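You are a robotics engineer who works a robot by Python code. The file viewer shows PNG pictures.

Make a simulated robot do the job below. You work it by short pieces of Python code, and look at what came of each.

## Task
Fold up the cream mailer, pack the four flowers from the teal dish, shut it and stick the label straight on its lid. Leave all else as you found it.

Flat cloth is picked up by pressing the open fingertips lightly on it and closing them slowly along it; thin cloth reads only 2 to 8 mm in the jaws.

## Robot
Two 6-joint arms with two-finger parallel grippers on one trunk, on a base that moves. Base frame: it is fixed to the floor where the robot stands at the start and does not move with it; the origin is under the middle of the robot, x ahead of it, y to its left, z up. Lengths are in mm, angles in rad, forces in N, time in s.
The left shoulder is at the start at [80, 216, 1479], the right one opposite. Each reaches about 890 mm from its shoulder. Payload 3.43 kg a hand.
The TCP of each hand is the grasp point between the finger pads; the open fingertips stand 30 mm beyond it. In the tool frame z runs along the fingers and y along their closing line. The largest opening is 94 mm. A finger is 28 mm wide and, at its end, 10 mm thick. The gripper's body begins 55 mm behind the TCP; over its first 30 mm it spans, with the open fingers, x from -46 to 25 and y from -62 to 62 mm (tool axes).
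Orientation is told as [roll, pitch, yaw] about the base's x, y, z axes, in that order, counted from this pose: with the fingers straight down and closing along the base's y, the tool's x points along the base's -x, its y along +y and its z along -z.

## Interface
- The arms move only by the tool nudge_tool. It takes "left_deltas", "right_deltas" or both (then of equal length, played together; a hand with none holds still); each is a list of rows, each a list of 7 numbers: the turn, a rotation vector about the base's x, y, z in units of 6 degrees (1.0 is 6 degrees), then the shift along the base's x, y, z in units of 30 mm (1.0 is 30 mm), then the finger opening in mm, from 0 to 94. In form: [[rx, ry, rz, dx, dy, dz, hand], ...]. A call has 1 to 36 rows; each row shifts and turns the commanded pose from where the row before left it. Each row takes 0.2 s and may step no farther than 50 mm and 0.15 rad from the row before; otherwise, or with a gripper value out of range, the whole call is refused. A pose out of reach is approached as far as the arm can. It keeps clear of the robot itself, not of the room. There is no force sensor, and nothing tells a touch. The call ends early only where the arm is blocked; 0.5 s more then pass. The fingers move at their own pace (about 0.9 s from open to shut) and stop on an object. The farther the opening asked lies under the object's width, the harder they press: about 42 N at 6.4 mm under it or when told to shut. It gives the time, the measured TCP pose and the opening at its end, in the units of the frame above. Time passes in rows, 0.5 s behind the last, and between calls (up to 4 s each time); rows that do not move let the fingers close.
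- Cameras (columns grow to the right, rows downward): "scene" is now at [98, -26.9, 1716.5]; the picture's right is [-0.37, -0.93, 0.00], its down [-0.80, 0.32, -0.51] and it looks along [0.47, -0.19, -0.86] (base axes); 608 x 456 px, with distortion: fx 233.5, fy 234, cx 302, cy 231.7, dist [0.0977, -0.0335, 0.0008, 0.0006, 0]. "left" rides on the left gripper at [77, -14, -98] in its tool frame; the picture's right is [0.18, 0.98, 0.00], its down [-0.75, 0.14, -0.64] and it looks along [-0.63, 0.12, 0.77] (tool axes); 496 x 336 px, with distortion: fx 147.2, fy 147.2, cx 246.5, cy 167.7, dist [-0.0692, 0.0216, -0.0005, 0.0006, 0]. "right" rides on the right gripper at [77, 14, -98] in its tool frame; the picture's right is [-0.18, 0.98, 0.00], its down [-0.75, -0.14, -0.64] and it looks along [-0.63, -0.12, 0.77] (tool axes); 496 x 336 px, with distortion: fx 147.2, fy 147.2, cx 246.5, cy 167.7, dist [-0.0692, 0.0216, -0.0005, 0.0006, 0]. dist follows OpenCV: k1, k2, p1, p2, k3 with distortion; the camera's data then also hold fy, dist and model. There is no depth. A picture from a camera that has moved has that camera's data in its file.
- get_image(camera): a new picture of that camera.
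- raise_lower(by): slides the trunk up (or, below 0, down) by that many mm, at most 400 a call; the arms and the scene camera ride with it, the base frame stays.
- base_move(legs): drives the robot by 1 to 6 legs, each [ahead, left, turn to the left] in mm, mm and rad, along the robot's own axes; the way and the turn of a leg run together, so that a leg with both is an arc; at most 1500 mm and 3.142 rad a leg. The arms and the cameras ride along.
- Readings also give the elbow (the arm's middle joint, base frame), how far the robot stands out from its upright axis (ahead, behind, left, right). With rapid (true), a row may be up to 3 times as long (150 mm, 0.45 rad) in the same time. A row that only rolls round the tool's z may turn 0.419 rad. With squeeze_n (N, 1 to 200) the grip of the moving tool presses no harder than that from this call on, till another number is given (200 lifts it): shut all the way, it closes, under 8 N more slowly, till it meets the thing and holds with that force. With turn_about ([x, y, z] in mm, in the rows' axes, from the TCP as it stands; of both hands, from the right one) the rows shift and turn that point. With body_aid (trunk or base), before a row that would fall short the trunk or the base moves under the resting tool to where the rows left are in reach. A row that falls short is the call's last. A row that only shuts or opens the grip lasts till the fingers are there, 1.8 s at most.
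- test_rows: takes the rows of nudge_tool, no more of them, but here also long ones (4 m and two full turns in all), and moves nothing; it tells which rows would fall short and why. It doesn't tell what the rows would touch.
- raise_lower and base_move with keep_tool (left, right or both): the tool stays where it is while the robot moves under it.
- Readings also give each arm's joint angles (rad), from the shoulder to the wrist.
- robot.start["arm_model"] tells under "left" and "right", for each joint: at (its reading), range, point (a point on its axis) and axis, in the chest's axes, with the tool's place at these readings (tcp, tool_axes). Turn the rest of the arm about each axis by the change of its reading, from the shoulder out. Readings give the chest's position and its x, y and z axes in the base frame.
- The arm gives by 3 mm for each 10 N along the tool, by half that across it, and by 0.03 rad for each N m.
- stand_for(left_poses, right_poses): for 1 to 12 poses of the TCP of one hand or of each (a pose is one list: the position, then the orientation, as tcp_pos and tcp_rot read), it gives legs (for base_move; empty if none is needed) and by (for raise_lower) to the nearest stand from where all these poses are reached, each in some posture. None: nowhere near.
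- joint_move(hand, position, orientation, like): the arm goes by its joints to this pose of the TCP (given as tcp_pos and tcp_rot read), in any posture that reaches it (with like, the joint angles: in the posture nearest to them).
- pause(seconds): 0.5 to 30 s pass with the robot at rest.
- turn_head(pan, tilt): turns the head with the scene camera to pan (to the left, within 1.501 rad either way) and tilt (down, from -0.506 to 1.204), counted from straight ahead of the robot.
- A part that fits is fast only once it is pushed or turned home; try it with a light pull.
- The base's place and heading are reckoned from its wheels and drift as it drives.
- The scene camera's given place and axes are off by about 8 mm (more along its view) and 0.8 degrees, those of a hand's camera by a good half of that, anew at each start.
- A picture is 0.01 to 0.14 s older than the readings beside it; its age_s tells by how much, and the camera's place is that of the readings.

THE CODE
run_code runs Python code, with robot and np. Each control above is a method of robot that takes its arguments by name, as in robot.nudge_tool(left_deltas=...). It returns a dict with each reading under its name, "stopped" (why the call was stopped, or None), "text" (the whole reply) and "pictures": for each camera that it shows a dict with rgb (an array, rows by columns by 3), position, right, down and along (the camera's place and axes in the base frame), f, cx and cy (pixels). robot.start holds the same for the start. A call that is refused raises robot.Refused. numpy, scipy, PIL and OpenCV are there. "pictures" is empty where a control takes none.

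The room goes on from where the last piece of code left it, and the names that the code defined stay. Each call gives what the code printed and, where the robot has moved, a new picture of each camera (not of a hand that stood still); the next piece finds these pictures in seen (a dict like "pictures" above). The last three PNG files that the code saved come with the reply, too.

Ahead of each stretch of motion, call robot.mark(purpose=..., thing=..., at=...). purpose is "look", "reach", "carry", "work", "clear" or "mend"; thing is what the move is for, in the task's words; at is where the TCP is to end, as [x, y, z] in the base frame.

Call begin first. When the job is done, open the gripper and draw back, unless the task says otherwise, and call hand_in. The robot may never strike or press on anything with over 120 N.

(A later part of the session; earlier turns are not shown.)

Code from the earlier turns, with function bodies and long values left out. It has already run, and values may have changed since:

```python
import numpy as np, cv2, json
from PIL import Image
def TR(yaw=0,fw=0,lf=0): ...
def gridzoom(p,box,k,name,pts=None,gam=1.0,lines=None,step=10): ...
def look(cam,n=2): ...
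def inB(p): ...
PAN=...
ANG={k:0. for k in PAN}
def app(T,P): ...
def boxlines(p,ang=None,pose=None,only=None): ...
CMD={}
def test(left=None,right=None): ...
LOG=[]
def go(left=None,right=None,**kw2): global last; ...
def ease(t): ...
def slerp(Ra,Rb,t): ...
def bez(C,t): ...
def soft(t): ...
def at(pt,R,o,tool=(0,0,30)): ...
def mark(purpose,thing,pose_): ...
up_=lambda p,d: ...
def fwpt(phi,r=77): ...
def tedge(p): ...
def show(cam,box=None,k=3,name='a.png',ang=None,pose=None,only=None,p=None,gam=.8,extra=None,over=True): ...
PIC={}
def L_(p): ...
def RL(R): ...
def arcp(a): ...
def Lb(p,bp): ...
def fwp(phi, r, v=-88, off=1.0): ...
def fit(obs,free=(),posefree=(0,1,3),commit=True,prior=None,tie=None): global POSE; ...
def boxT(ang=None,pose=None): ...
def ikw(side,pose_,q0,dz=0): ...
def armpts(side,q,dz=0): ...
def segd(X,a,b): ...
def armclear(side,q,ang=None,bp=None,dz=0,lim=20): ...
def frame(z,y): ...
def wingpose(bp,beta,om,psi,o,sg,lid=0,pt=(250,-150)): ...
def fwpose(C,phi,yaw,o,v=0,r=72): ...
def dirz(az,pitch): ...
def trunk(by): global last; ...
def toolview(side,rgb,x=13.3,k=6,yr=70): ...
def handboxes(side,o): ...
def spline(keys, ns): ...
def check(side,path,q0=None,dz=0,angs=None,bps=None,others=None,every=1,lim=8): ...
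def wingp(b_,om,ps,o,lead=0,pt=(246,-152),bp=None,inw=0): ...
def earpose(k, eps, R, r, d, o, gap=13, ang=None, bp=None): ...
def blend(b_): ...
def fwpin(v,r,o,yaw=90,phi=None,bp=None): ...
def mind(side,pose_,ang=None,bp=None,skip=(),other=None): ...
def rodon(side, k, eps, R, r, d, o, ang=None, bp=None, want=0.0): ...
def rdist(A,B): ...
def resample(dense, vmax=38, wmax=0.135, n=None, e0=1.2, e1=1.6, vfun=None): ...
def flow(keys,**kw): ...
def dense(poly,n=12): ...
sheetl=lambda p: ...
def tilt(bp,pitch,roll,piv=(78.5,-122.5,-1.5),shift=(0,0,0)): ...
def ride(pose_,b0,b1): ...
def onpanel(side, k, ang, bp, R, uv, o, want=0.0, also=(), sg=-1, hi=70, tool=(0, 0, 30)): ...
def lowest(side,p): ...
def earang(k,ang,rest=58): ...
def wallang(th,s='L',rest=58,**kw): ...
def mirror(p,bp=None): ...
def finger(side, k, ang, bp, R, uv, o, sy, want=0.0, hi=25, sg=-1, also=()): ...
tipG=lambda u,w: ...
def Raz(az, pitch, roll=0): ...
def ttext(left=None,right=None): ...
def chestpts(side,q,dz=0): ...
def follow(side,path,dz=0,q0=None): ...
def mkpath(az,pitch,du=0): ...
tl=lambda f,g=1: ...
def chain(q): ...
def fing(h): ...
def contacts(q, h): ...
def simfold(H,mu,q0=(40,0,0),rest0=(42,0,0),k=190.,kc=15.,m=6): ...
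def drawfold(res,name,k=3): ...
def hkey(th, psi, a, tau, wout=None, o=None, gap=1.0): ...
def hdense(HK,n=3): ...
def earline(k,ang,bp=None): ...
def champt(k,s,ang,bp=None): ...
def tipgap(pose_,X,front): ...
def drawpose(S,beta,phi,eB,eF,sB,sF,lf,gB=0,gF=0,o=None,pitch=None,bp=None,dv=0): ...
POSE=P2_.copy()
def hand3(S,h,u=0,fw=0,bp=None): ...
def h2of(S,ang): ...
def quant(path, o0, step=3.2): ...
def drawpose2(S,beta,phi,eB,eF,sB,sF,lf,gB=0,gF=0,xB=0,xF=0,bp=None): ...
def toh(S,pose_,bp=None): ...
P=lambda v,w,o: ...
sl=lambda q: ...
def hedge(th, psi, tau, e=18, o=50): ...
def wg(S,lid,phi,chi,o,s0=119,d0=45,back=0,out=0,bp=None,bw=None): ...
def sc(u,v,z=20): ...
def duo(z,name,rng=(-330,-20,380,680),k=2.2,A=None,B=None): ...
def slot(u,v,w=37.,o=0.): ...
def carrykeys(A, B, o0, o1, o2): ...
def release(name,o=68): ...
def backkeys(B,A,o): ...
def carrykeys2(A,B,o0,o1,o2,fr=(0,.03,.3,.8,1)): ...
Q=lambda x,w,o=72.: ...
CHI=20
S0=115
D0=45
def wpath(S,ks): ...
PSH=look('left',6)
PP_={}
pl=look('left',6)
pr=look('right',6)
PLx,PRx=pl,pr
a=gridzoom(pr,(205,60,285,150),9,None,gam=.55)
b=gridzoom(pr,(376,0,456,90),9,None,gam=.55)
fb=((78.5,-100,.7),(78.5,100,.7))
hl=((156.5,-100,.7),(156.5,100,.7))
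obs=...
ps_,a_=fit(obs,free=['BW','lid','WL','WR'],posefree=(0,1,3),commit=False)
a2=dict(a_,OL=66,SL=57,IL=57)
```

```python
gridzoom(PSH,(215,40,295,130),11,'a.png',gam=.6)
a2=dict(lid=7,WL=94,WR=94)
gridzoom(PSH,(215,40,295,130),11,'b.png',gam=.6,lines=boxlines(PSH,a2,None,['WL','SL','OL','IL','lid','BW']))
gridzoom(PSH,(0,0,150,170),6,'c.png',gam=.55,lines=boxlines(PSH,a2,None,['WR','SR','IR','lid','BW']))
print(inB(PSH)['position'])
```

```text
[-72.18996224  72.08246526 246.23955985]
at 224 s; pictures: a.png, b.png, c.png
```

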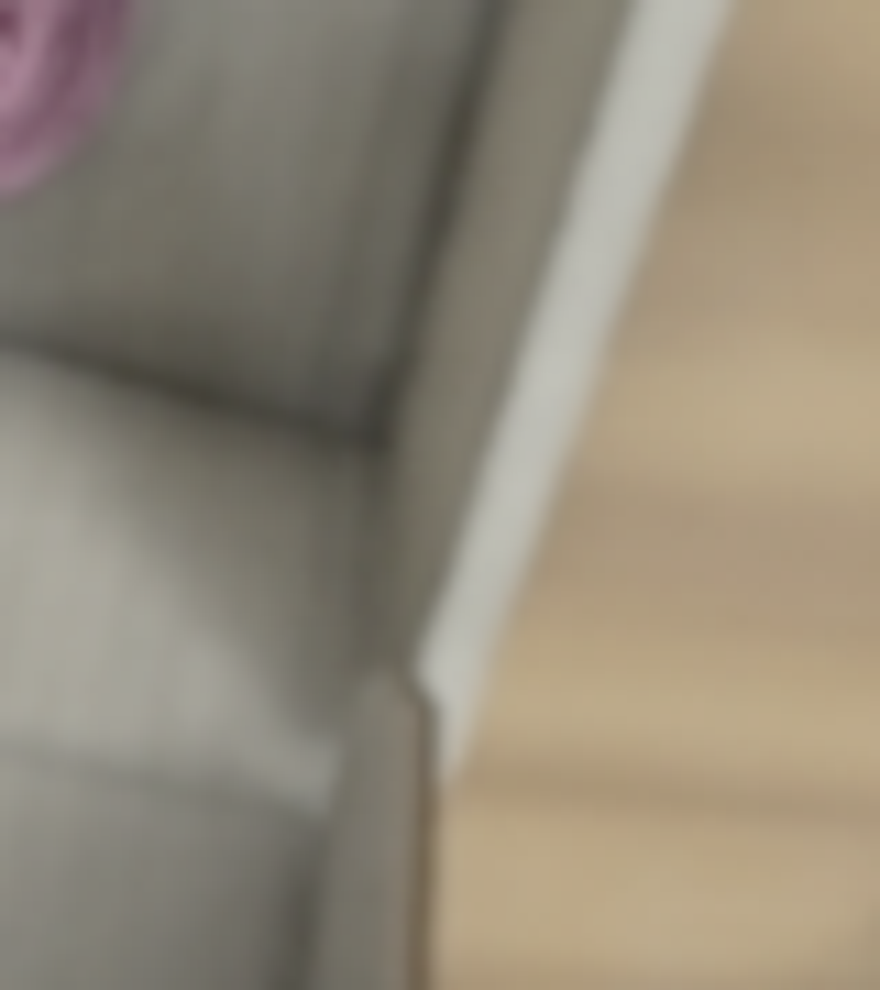

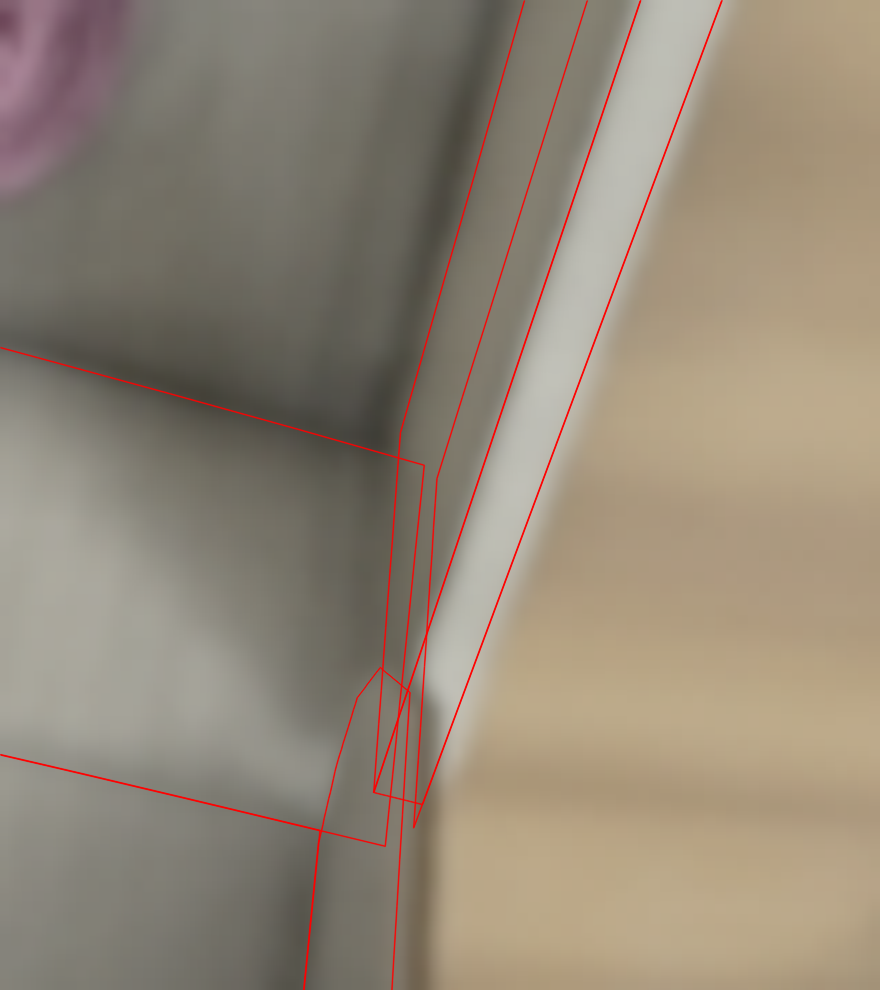

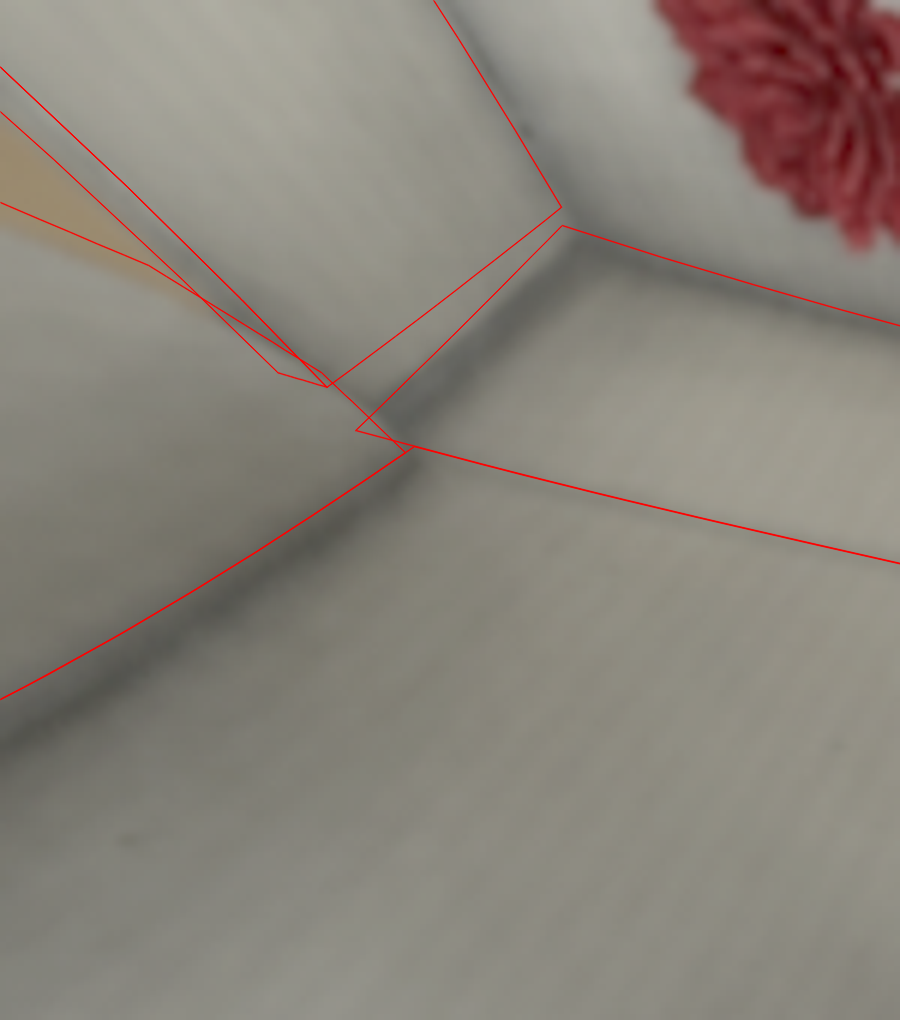

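```python
PP_={}
for S,side in (('L','left'),('R','right')):
    dn,d=wpath(S,[(36,95),(24,95),(12,94),(7,88),(6,66),(6,45)]); dn[0]=tuple(CMD[side])
    PP_[side]=resample(dn,n=14,e0=1.6,e1=2)
test(PP_['left'],PP_['right'])
mark('mend','lid of the mailer',PP_['left'][-1]); go(PP_['left'],PP_['right'])
ANG.update(lid=6,WR=45,WL=45,OL=55,SL=55,IL=55)
show('scene',(235,150,415,275),7,'a.png')
show('left',(60,0,440,220),3.6,'b.png')
show('right',(100,0,496,220),3.6,'c.png')
```

```text
left_deltas 14 rows, max step 13.3 mm 0.108 rad
right_deltas 14 rows, max step 13.3 mm 0.108 rad
every row is in reach
left: cmd [ 44.9 123.1 192.1] meas-cmd [-1.2  1.2 -1. ] fk-cmd [-0.8  0.9  0.8] rot [-0.5  0.1  0.1] open 7.0 (cmd 0) q [-0.18  0.26  1.75  0.25 -1.73 -0.69]
right: cmd [  37.7 -162.5  192.1] meas-cmd [ 0.5 -1.6  0.4] fk-cmd [ 1.4 -1.3  1.4] rot [ 1.  -0.2 -0.4] open 6.3 (cmd 0) q [ 0.08  0.09  1.97  0.24 -1.76 -0.62]
t 227.6 stopped None chest [280.0, -289.0, 1424.1]
at 228 s; pictures: scene, right, left, a.png, b.png, c.png
```

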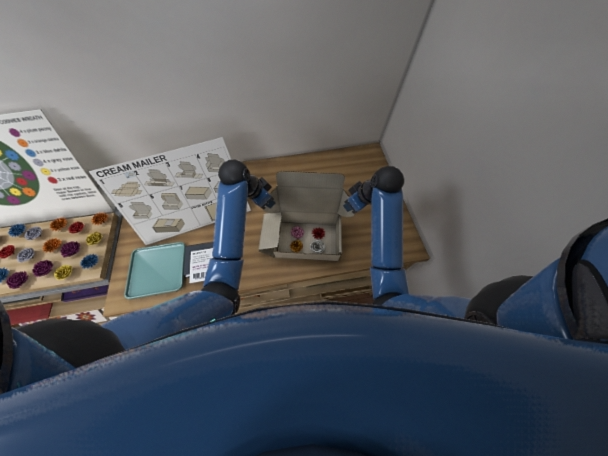

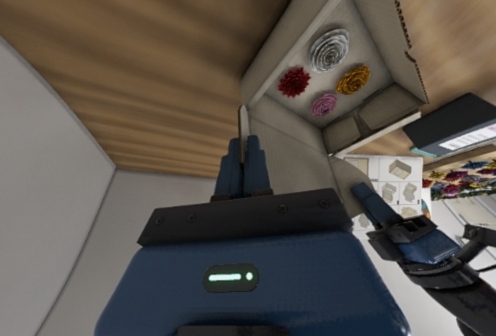

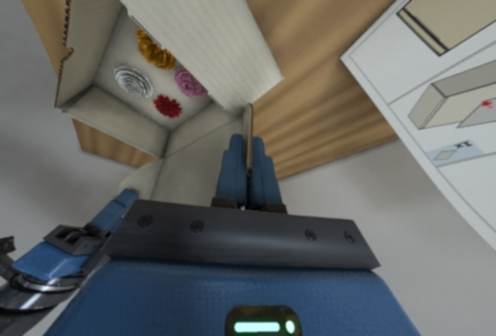

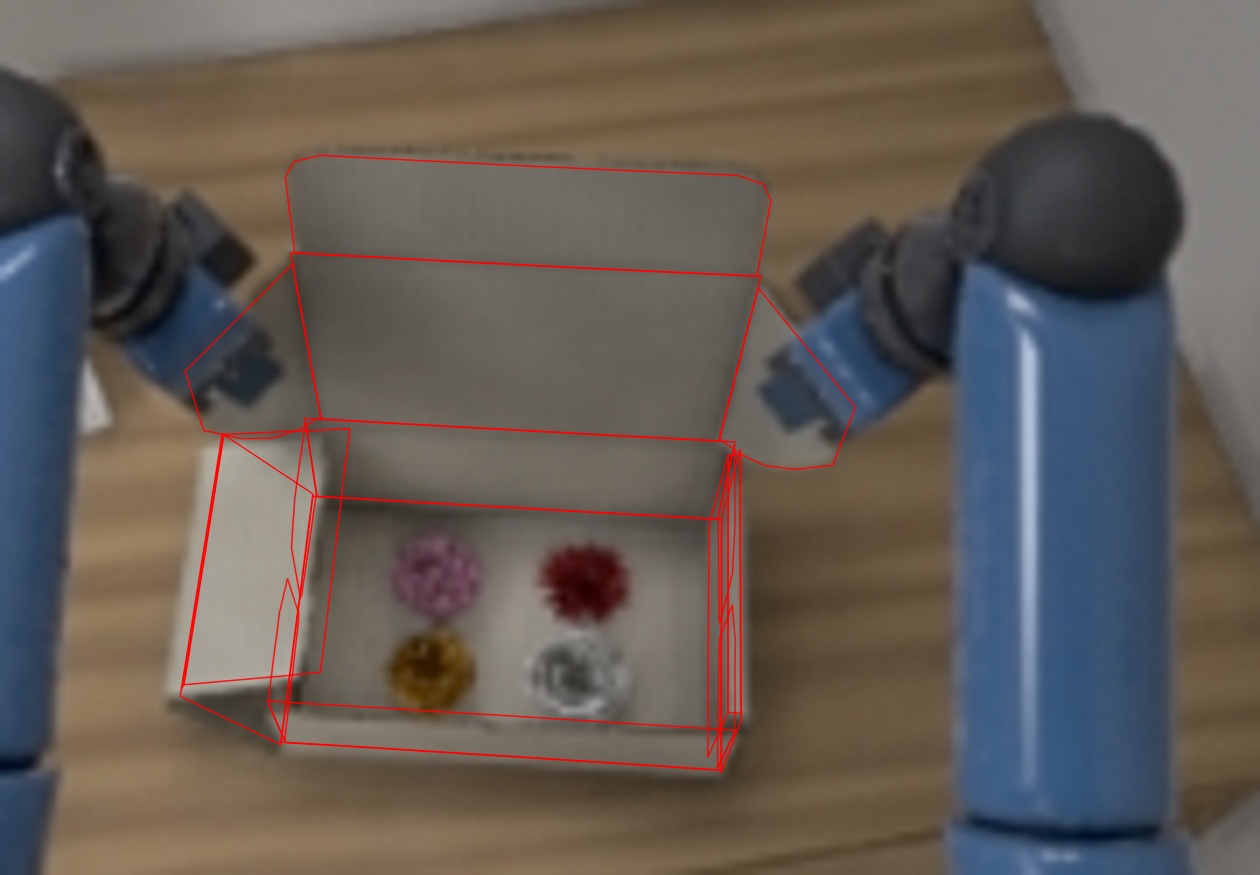

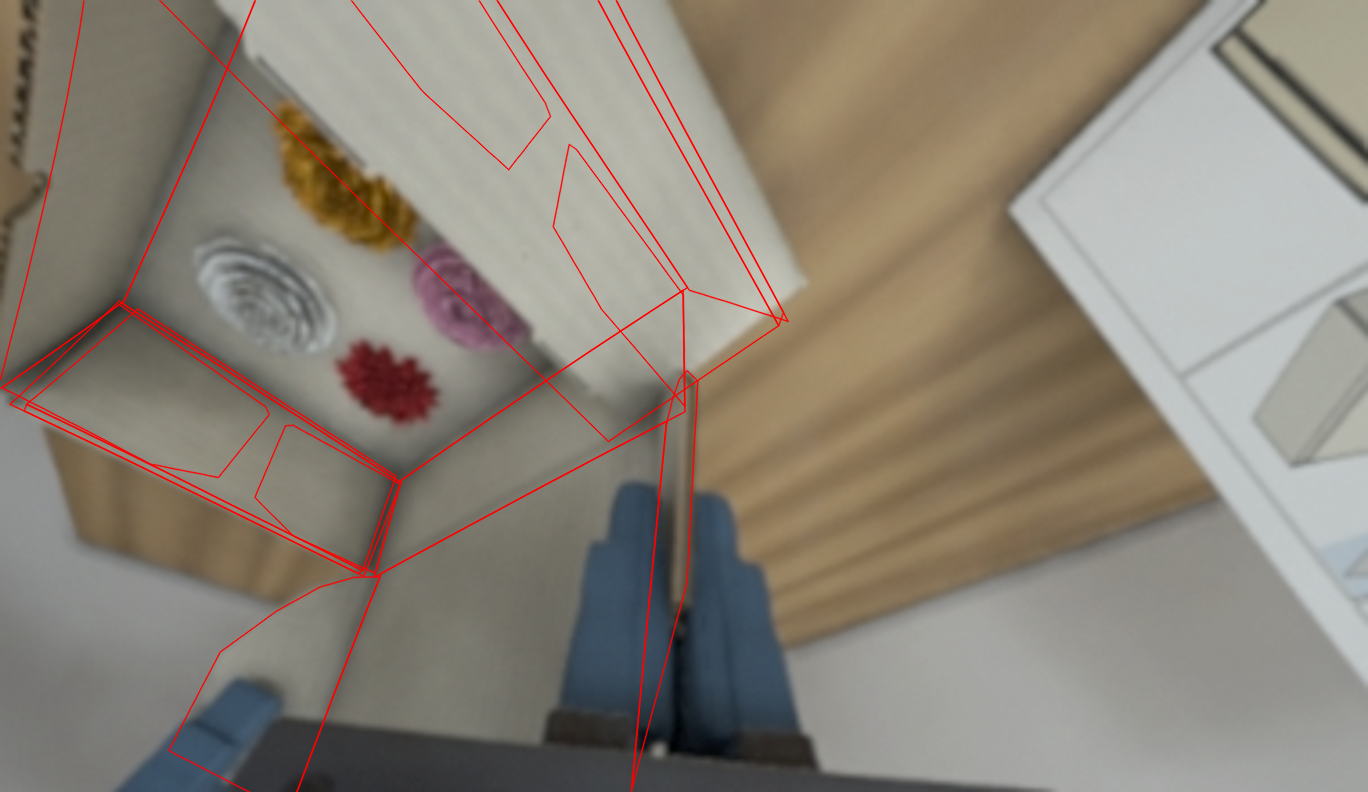

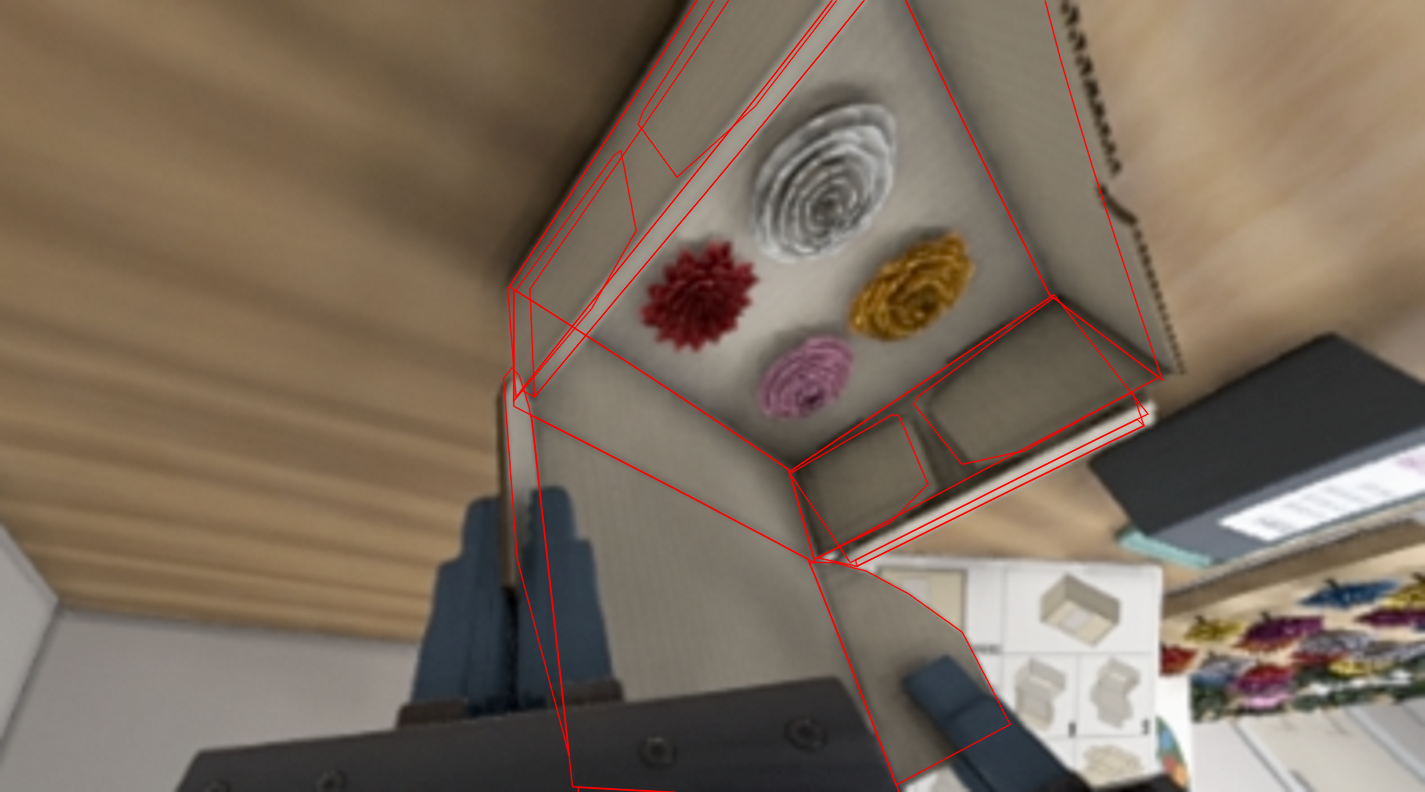

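```python
pl,pr,ps=PIC['left'],PIC['right'],PIC['scene']
ff=((-78.5,-100,.7),(-78.5,100,.7)); ft=((-155.5,-100,0),(-155.5,100,0))
obs=[(pr,(100,0),3.6,[('floor',ff,(935,50)),('floor',ff,(1050,285)),('floor',fb,(620,362)),('floor',fb,(780,458)),('BW',hl,(560,432)),('BW',hl,(790,548)),('FW',ft,(1075,20)),('FW',ft,(1112,160)),('FW',ft,(1150,270)),('FW',(-155.5,120,0),(1182,372)),('IL',(-72.6,283.5,0),(1150,402))]),
     (pl,(60,0),3.6,[('floor',fb,(420,470)),('floor',fb,(530,390)),('floor',ff,(215,60)),('floor',ff,(130,280)),('FW',ft,(33,20)),('FW',ft,(15,160)),('IL',(76,208,-.7),(803,283)),('IL',(72.6,283.5,0),(603,408)),('IL',(-72.6,283.5,0),(215,2))]),
     (ps,(235,150),7,[('SL',(-76,203,0),(168,695)),('SL',(76,203,0),(203,447)),('IL',(-72.6,283.5,0),(297,680)),('tuck',((381,-80),(381,80)),(400,152)),('tuck',((381,-80),(381,80)),(680,165)),('SR',((-70,-201.5,-1),(70,-201.5,-1)),(748,600)),('floor',((-78.5,-100,-1),(-78.5,100,-1)),(500,765))])]
fit(obs,free=['BW','FW','lid','OL','SL','IL'],posefree=(0,1,3),tie=None)
show('left',(60,0,440,220),3.6,'b.png',p=pl); show('right',(100,0,496,220),3.6,'c.png',p=pr); show('scene',(235,150,415,275),7,'a.png',p=ps)
```

```text
pose [ -8.5 -18.8   0.   -1.3   0.    0. ] {'BW': 85.4, 'FW': 80.4, 'lid': 5.1, 'OL': 42.0, 'SL': 134.9, 'IL': -16.0} res [ -1.4  -1.1   0.1  -1.6   0.2  -0.4   0.8   0.6  -0.   -0.9  -1.   -9.9
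  -4.6  -0.   -0.9  -2.1  -0.9  -0.4  -0.4  -0.8   1.4   8.5   0.8  -1.6
 -15.6  -0.6  -0.2   0.1  -0.    0.9  -0.3   0.   -0.    1.   -1.7   0.
  -0.   -0.   -0.1   0.5  -0.5]
at 228 s; pictures: b.png, c.png, a.png
```

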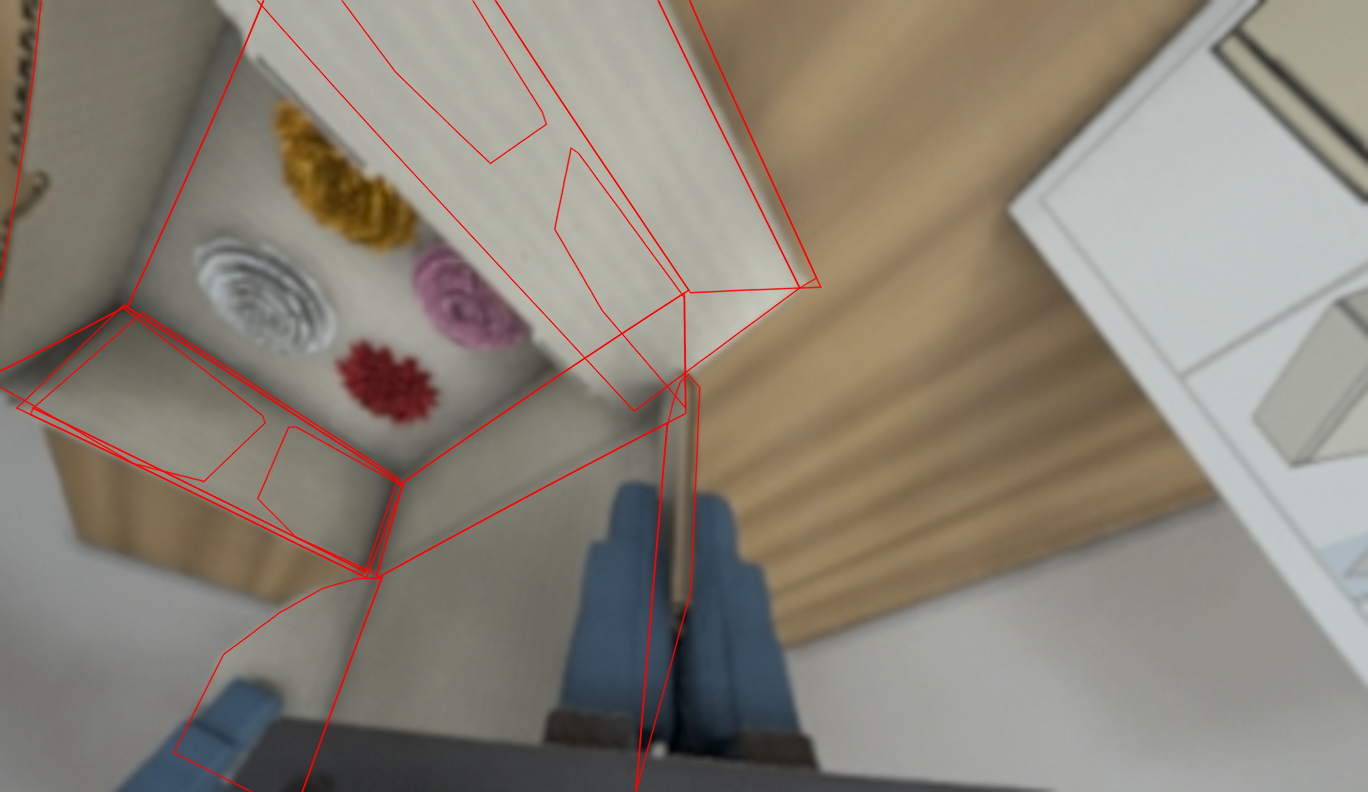

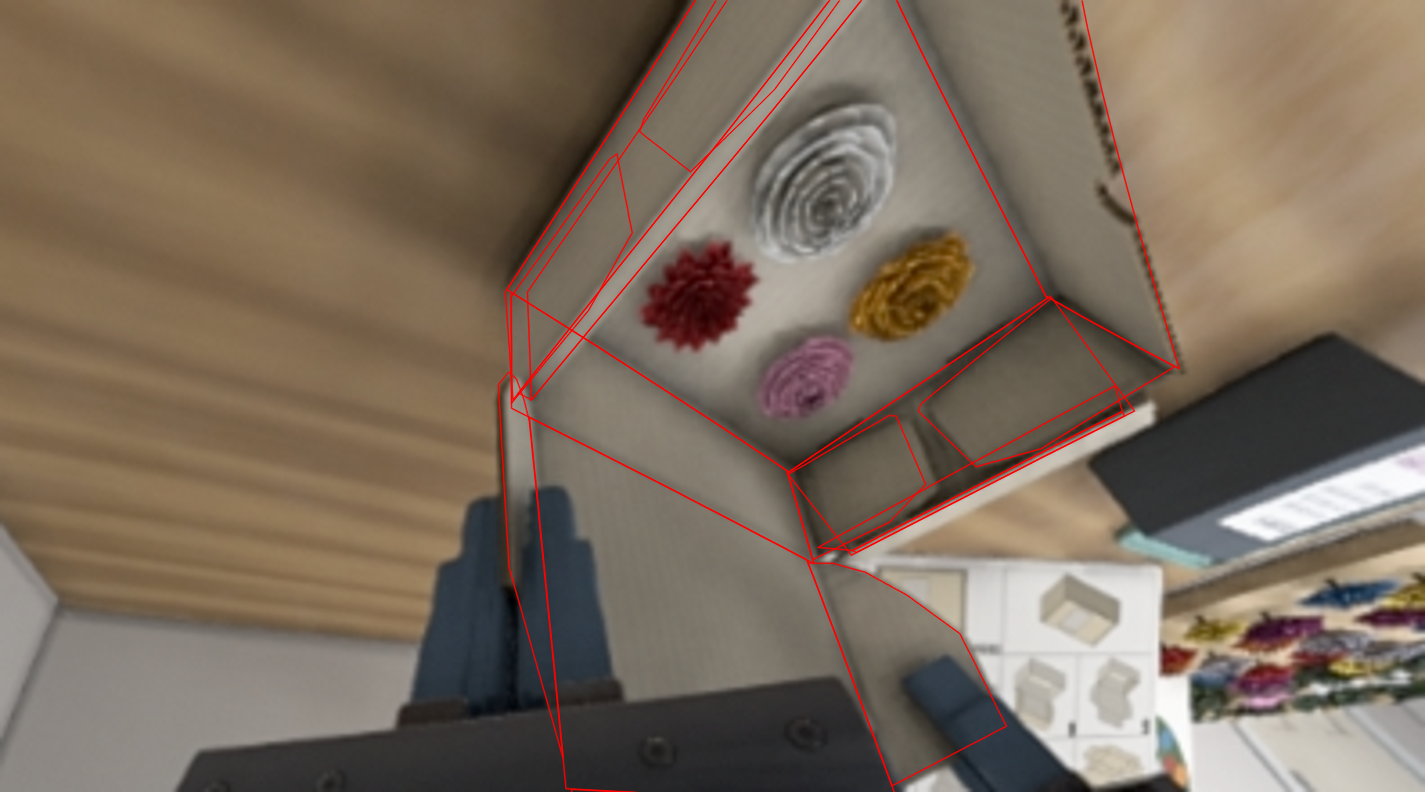

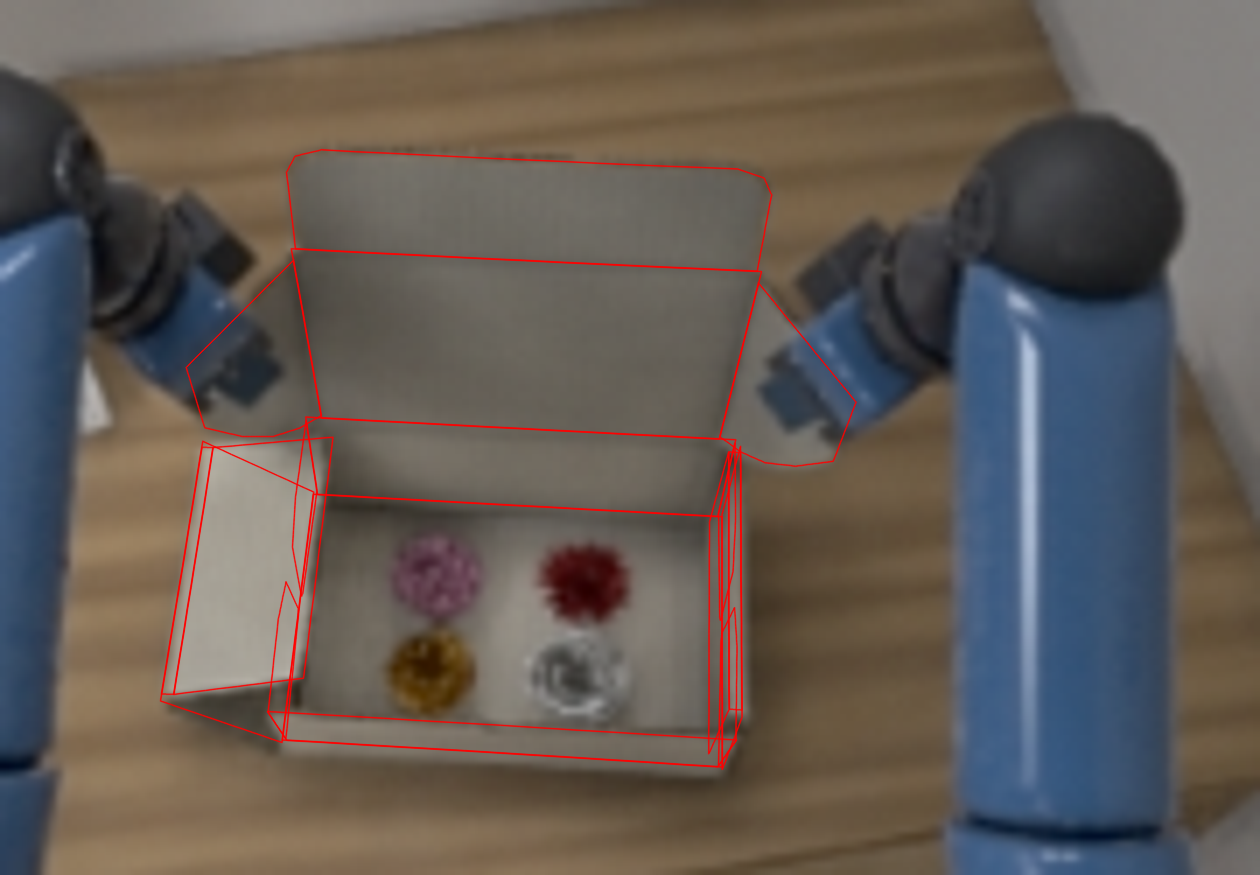

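```python
POSE[0]=-11; POSE[1]=-18.8; POSE[3]=-1.3; ANG.update(OL=45,SL=58,IL=58,FW=82,BW=85.5,lid=5.5)
def wallgrip(S,x,wtc,o,u,fw):
    # centre line x mm inside the outer wall; fingertip centre wtc above the table
    sg=1 if S=='L' else -1; p=app(boxT()['floor'],[u,sg*(123.1-x),0]); return at([p[0],p[1],wtc],RL(TR(0,fw,0)),o)
A=tuple(CMD['right']); A=(A[0],A[1],26.)
K1=wg('R',6,45,CHI,26.,S0,D0+30); K2=wg('R',8,50,CHI+2,26.,S0-6,D0+58)
Gp=wallgrip('R',2.0,21,26.,8,25); ax=Gp[1][:,2]
K3=(Gp[0]-ax*92+[0,-6,0],slerp(K2[1],Gp[1],.85),26.); K4=(Gp[0]-ax*52,Gp[1],26.)
Rp=flow([A,K1,K2,K3,K4,Gp],vmax=30,wmax=.13,e0=1.3,e1=2.4)
check('right',Rp,others=CMD['left'],lim=16)
test(right=Rp)
```

```text
r 0 [  30. -170.  193.] o26 q [ 0.09  0.08  1.99  0.23 -1.78 -0.64]  dq0.02 WR:f+b=10
r 1 [   8. -187.  190.] o26 q [ 0.14  0.    2.07  0.25 -1.77 -0.68]  dq0.07 WR:f-b=8
r 2 [ -18. -196.  181.] o26 q [ 0.17 -0.12  2.15  0.25 -1.66 -0.64]  dq0.12 WR:f-=15
r 3 [ -38. -192.  173.] o26 q [ 0.13 -0.22  2.2   0.2  -1.56 -0.51]  dq0.13 
r 4 [ -51. -181.  166.] o26 q [ 0.05 -0.27  2.22  0.12 -1.5  -0.32]  dq0.19 
r 5 [ -59. -167.  157.] o26 q [-0.05 -0.29  2.22  0.03 -1.46 -0.1 ]  dq0.21 
r 6 [ -60. -153.  144.] o26 q [-0.15 -0.29  2.17 -0.06 -1.45  0.11]  dq0.21 
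r 7 [ -53. -142.  122.] o26 q [-0.21 -0.26  2.08 -0.13 -1.41  0.3 ]  dq0.19 FER:f+=13 OR:f+=15 SR:f+=11 IR:f+=11
r 8 [ -41. -139.   96.] o26 q [-0.22 -0.22  1.97 -0.16 -1.34  0.38]  dq0.11 FER:f+=12 OR:f-=12 SR:f+=8 IR:f+=8
r 9 [ -29. -139.   70.] o26 q [-0.21 -0.19  1.87 -0.16 -1.27  0.39]  dq0.11 FER:f+b=10 BER:f+=12 OR:f-b=8 SR:f+b=6 IR:f+b=5
r 10 [ -21. -140.   54.] o26 q [-0.2  -0.17  1.8  -0.16 -1.21  0.38]  dq0.07 FER:f+b=9 BER:f+b=10 OR:f-b=9 SR:f+b=5 IR:f+b=5
r 11 [ -18. -140.   48.] o26 q [-0.2  -0.17  1.77 -0.16 -1.2   0.38]  dq0.02 floor:f+=15 FER:f+b=9 BER:f+b=9 OR:body=9 SR:f+b=5 IR:f+b=5
right_deltas 12 rows, max step 29.2 mm 0.127 rad
every row is in reach
at 228 s; pictures: scene
```

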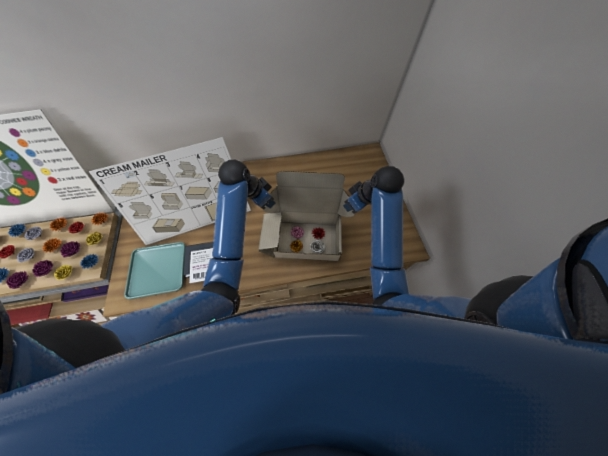

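```python
mark('mend','right side wall of the mailer',Rp[-1]); go(right=[A]+Rp)
show('right',(100,0,420,220),4,'b.png',over=False); show('left',(60,0,440,220),3.6,'c.png'); show('scene',(235,150,415,275),7,'a.png')
```

```text
left: cmd [ 44.9 123.1 192.1] meas-cmd [ 0.1 -0.5  0.7] fk-cmd [-0.5  0.3  0.8] rot [-0.4 -0.2  0. ] open 6.7 (cmd 0) q [-0.18  0.26  1.75  0.25 -1.73 -0.69]
right: cmd [ -18.4 -139.8   48.2] meas-cmd [0.9 1.3 0.9] fk-cmd [-0.1  1.5  1. ] rot [ 0.1  0.  -0.2] open 25.5 (cmd 26) q [-0.2  -0.17  1.78 -0.16 -1.2   0.39]
t 231.1 stopped None chest [280.0, -288.9, 1424.1]
at 231 s; pictures: scene, right, b.png, c.png, a.png
```

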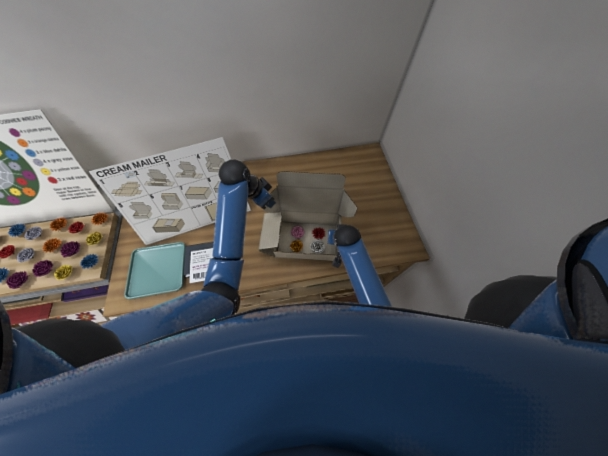

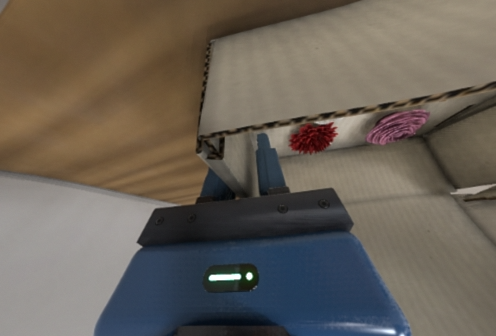

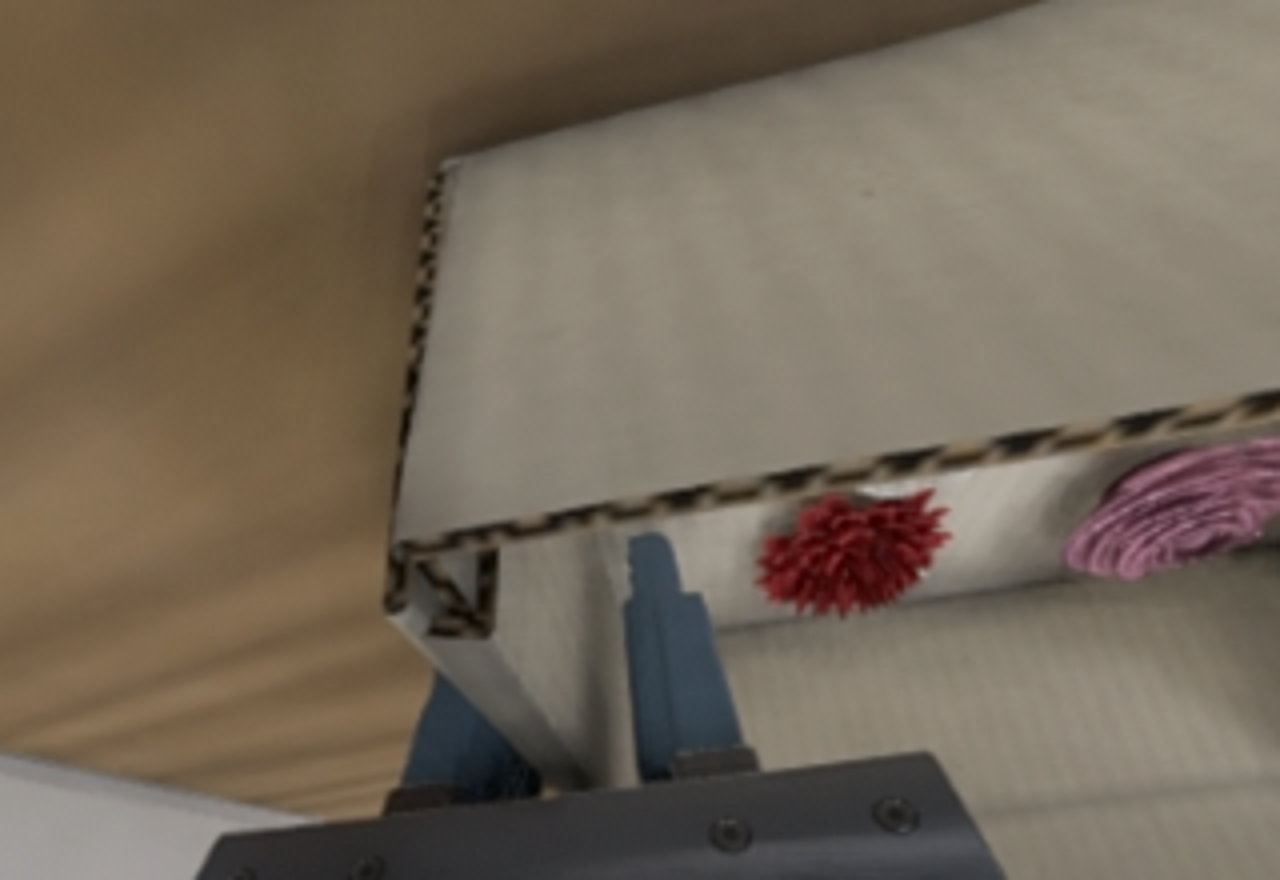

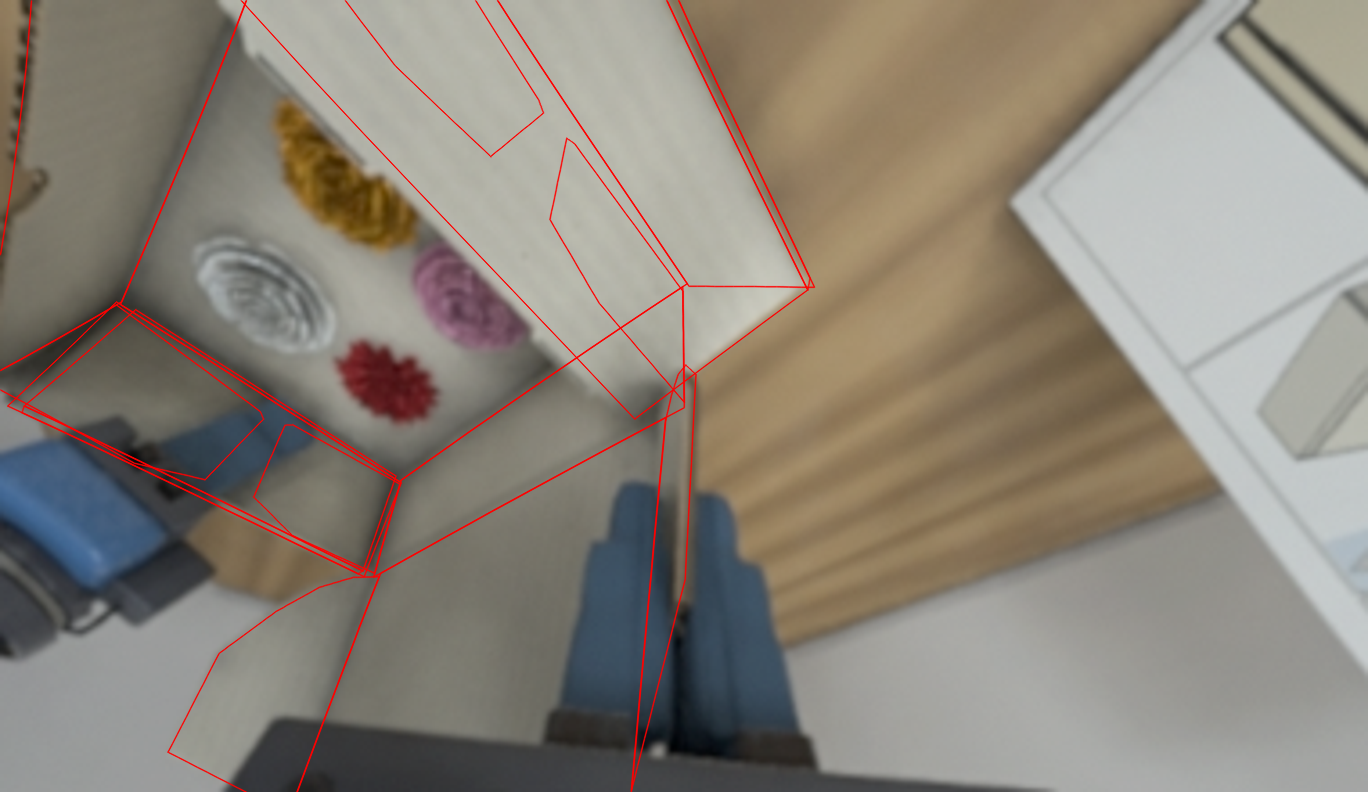

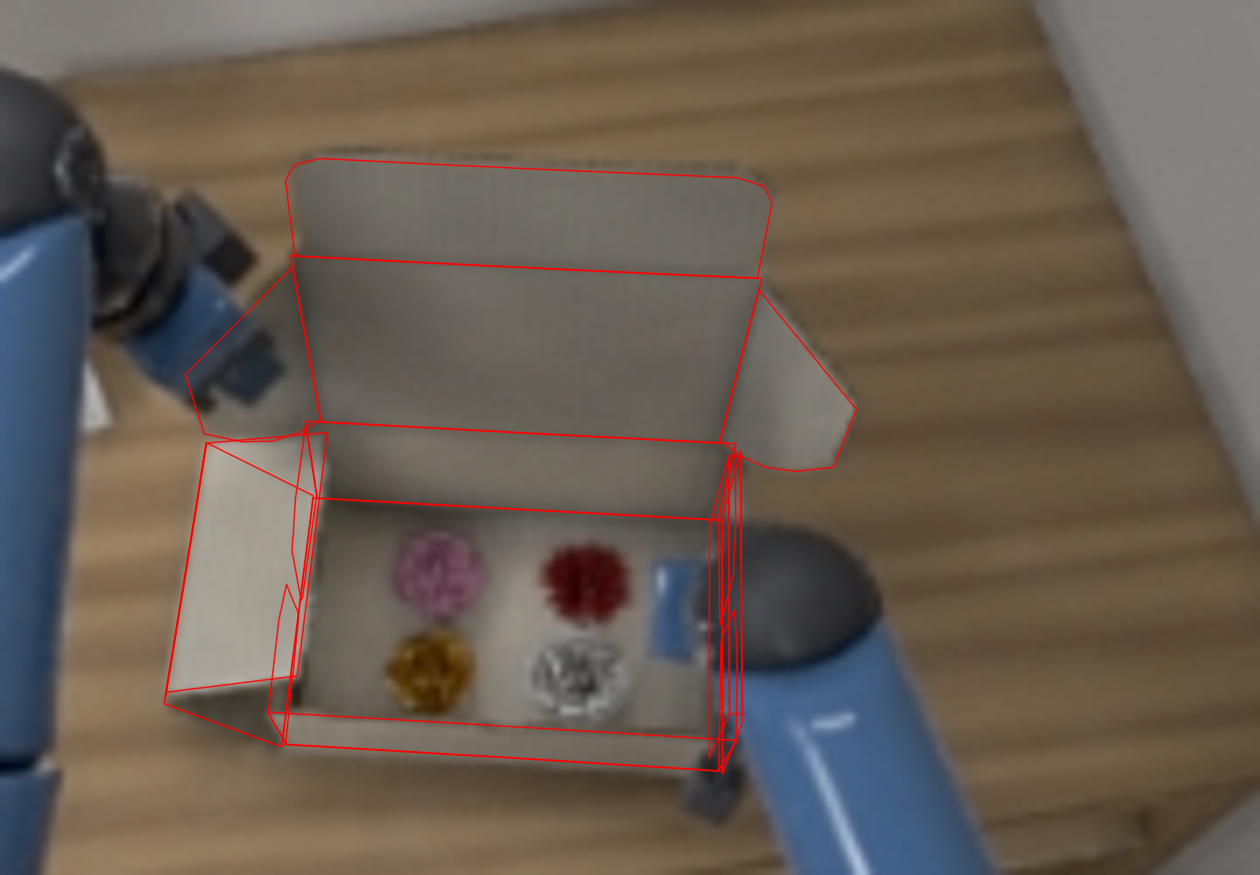

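```python
p0=look('right',8); a=gridzoom(p0,(185,120,245,180),11,None,gam=.7)
g=lambda w,o=0.:wallgrip('R',1.5,w,o,8,25)
pp=[g(19,18.),g(17.5,18.),g(17.5,0.),g(15),g(12),g(9.5),g(8),g(8)]
mark('mend','right side wall of the mailer',pp[-1]); go(right=pp,squeeze_n=14)
p1=look('right',8); b=gridzoom(p1,(185,120,245,180),11,None,gam=.7)
Image.fromarray(np.hstack([a,b])).save('a.png')
gridzoom(p1,(100,0,420,220),4,'b.png'); show('left',(60,0,440,220),3.6,'c.png')
```

```text
left: cmd [ 44.9 123.1 192.1] meas-cmd [-1.6 -0.1 -1. ] fk-cmd [-3.3 -0.2  1.2] rot [-0.3 -0.4  0.1] open 6.7 (cmd 0) q [-0.18  0.26  1.74  0.25 -1.72 -0.69]
right: cmd [ -18.4 -140.3   35.2] meas-cmd [0.4 1.  7.8] fk-cmd [-1.9  0.8  8.1] rot [ 0.3 -0.4  0.1] open 13.7 (cmd 0) q [-0.19 -0.17  1.75 -0.15 -1.17  0.38]
t 233.5 stopped None chest [276.4, -289.6, 1424.8]
at 234 s; pictures: scene, right, a.png, b.png, c.png
```

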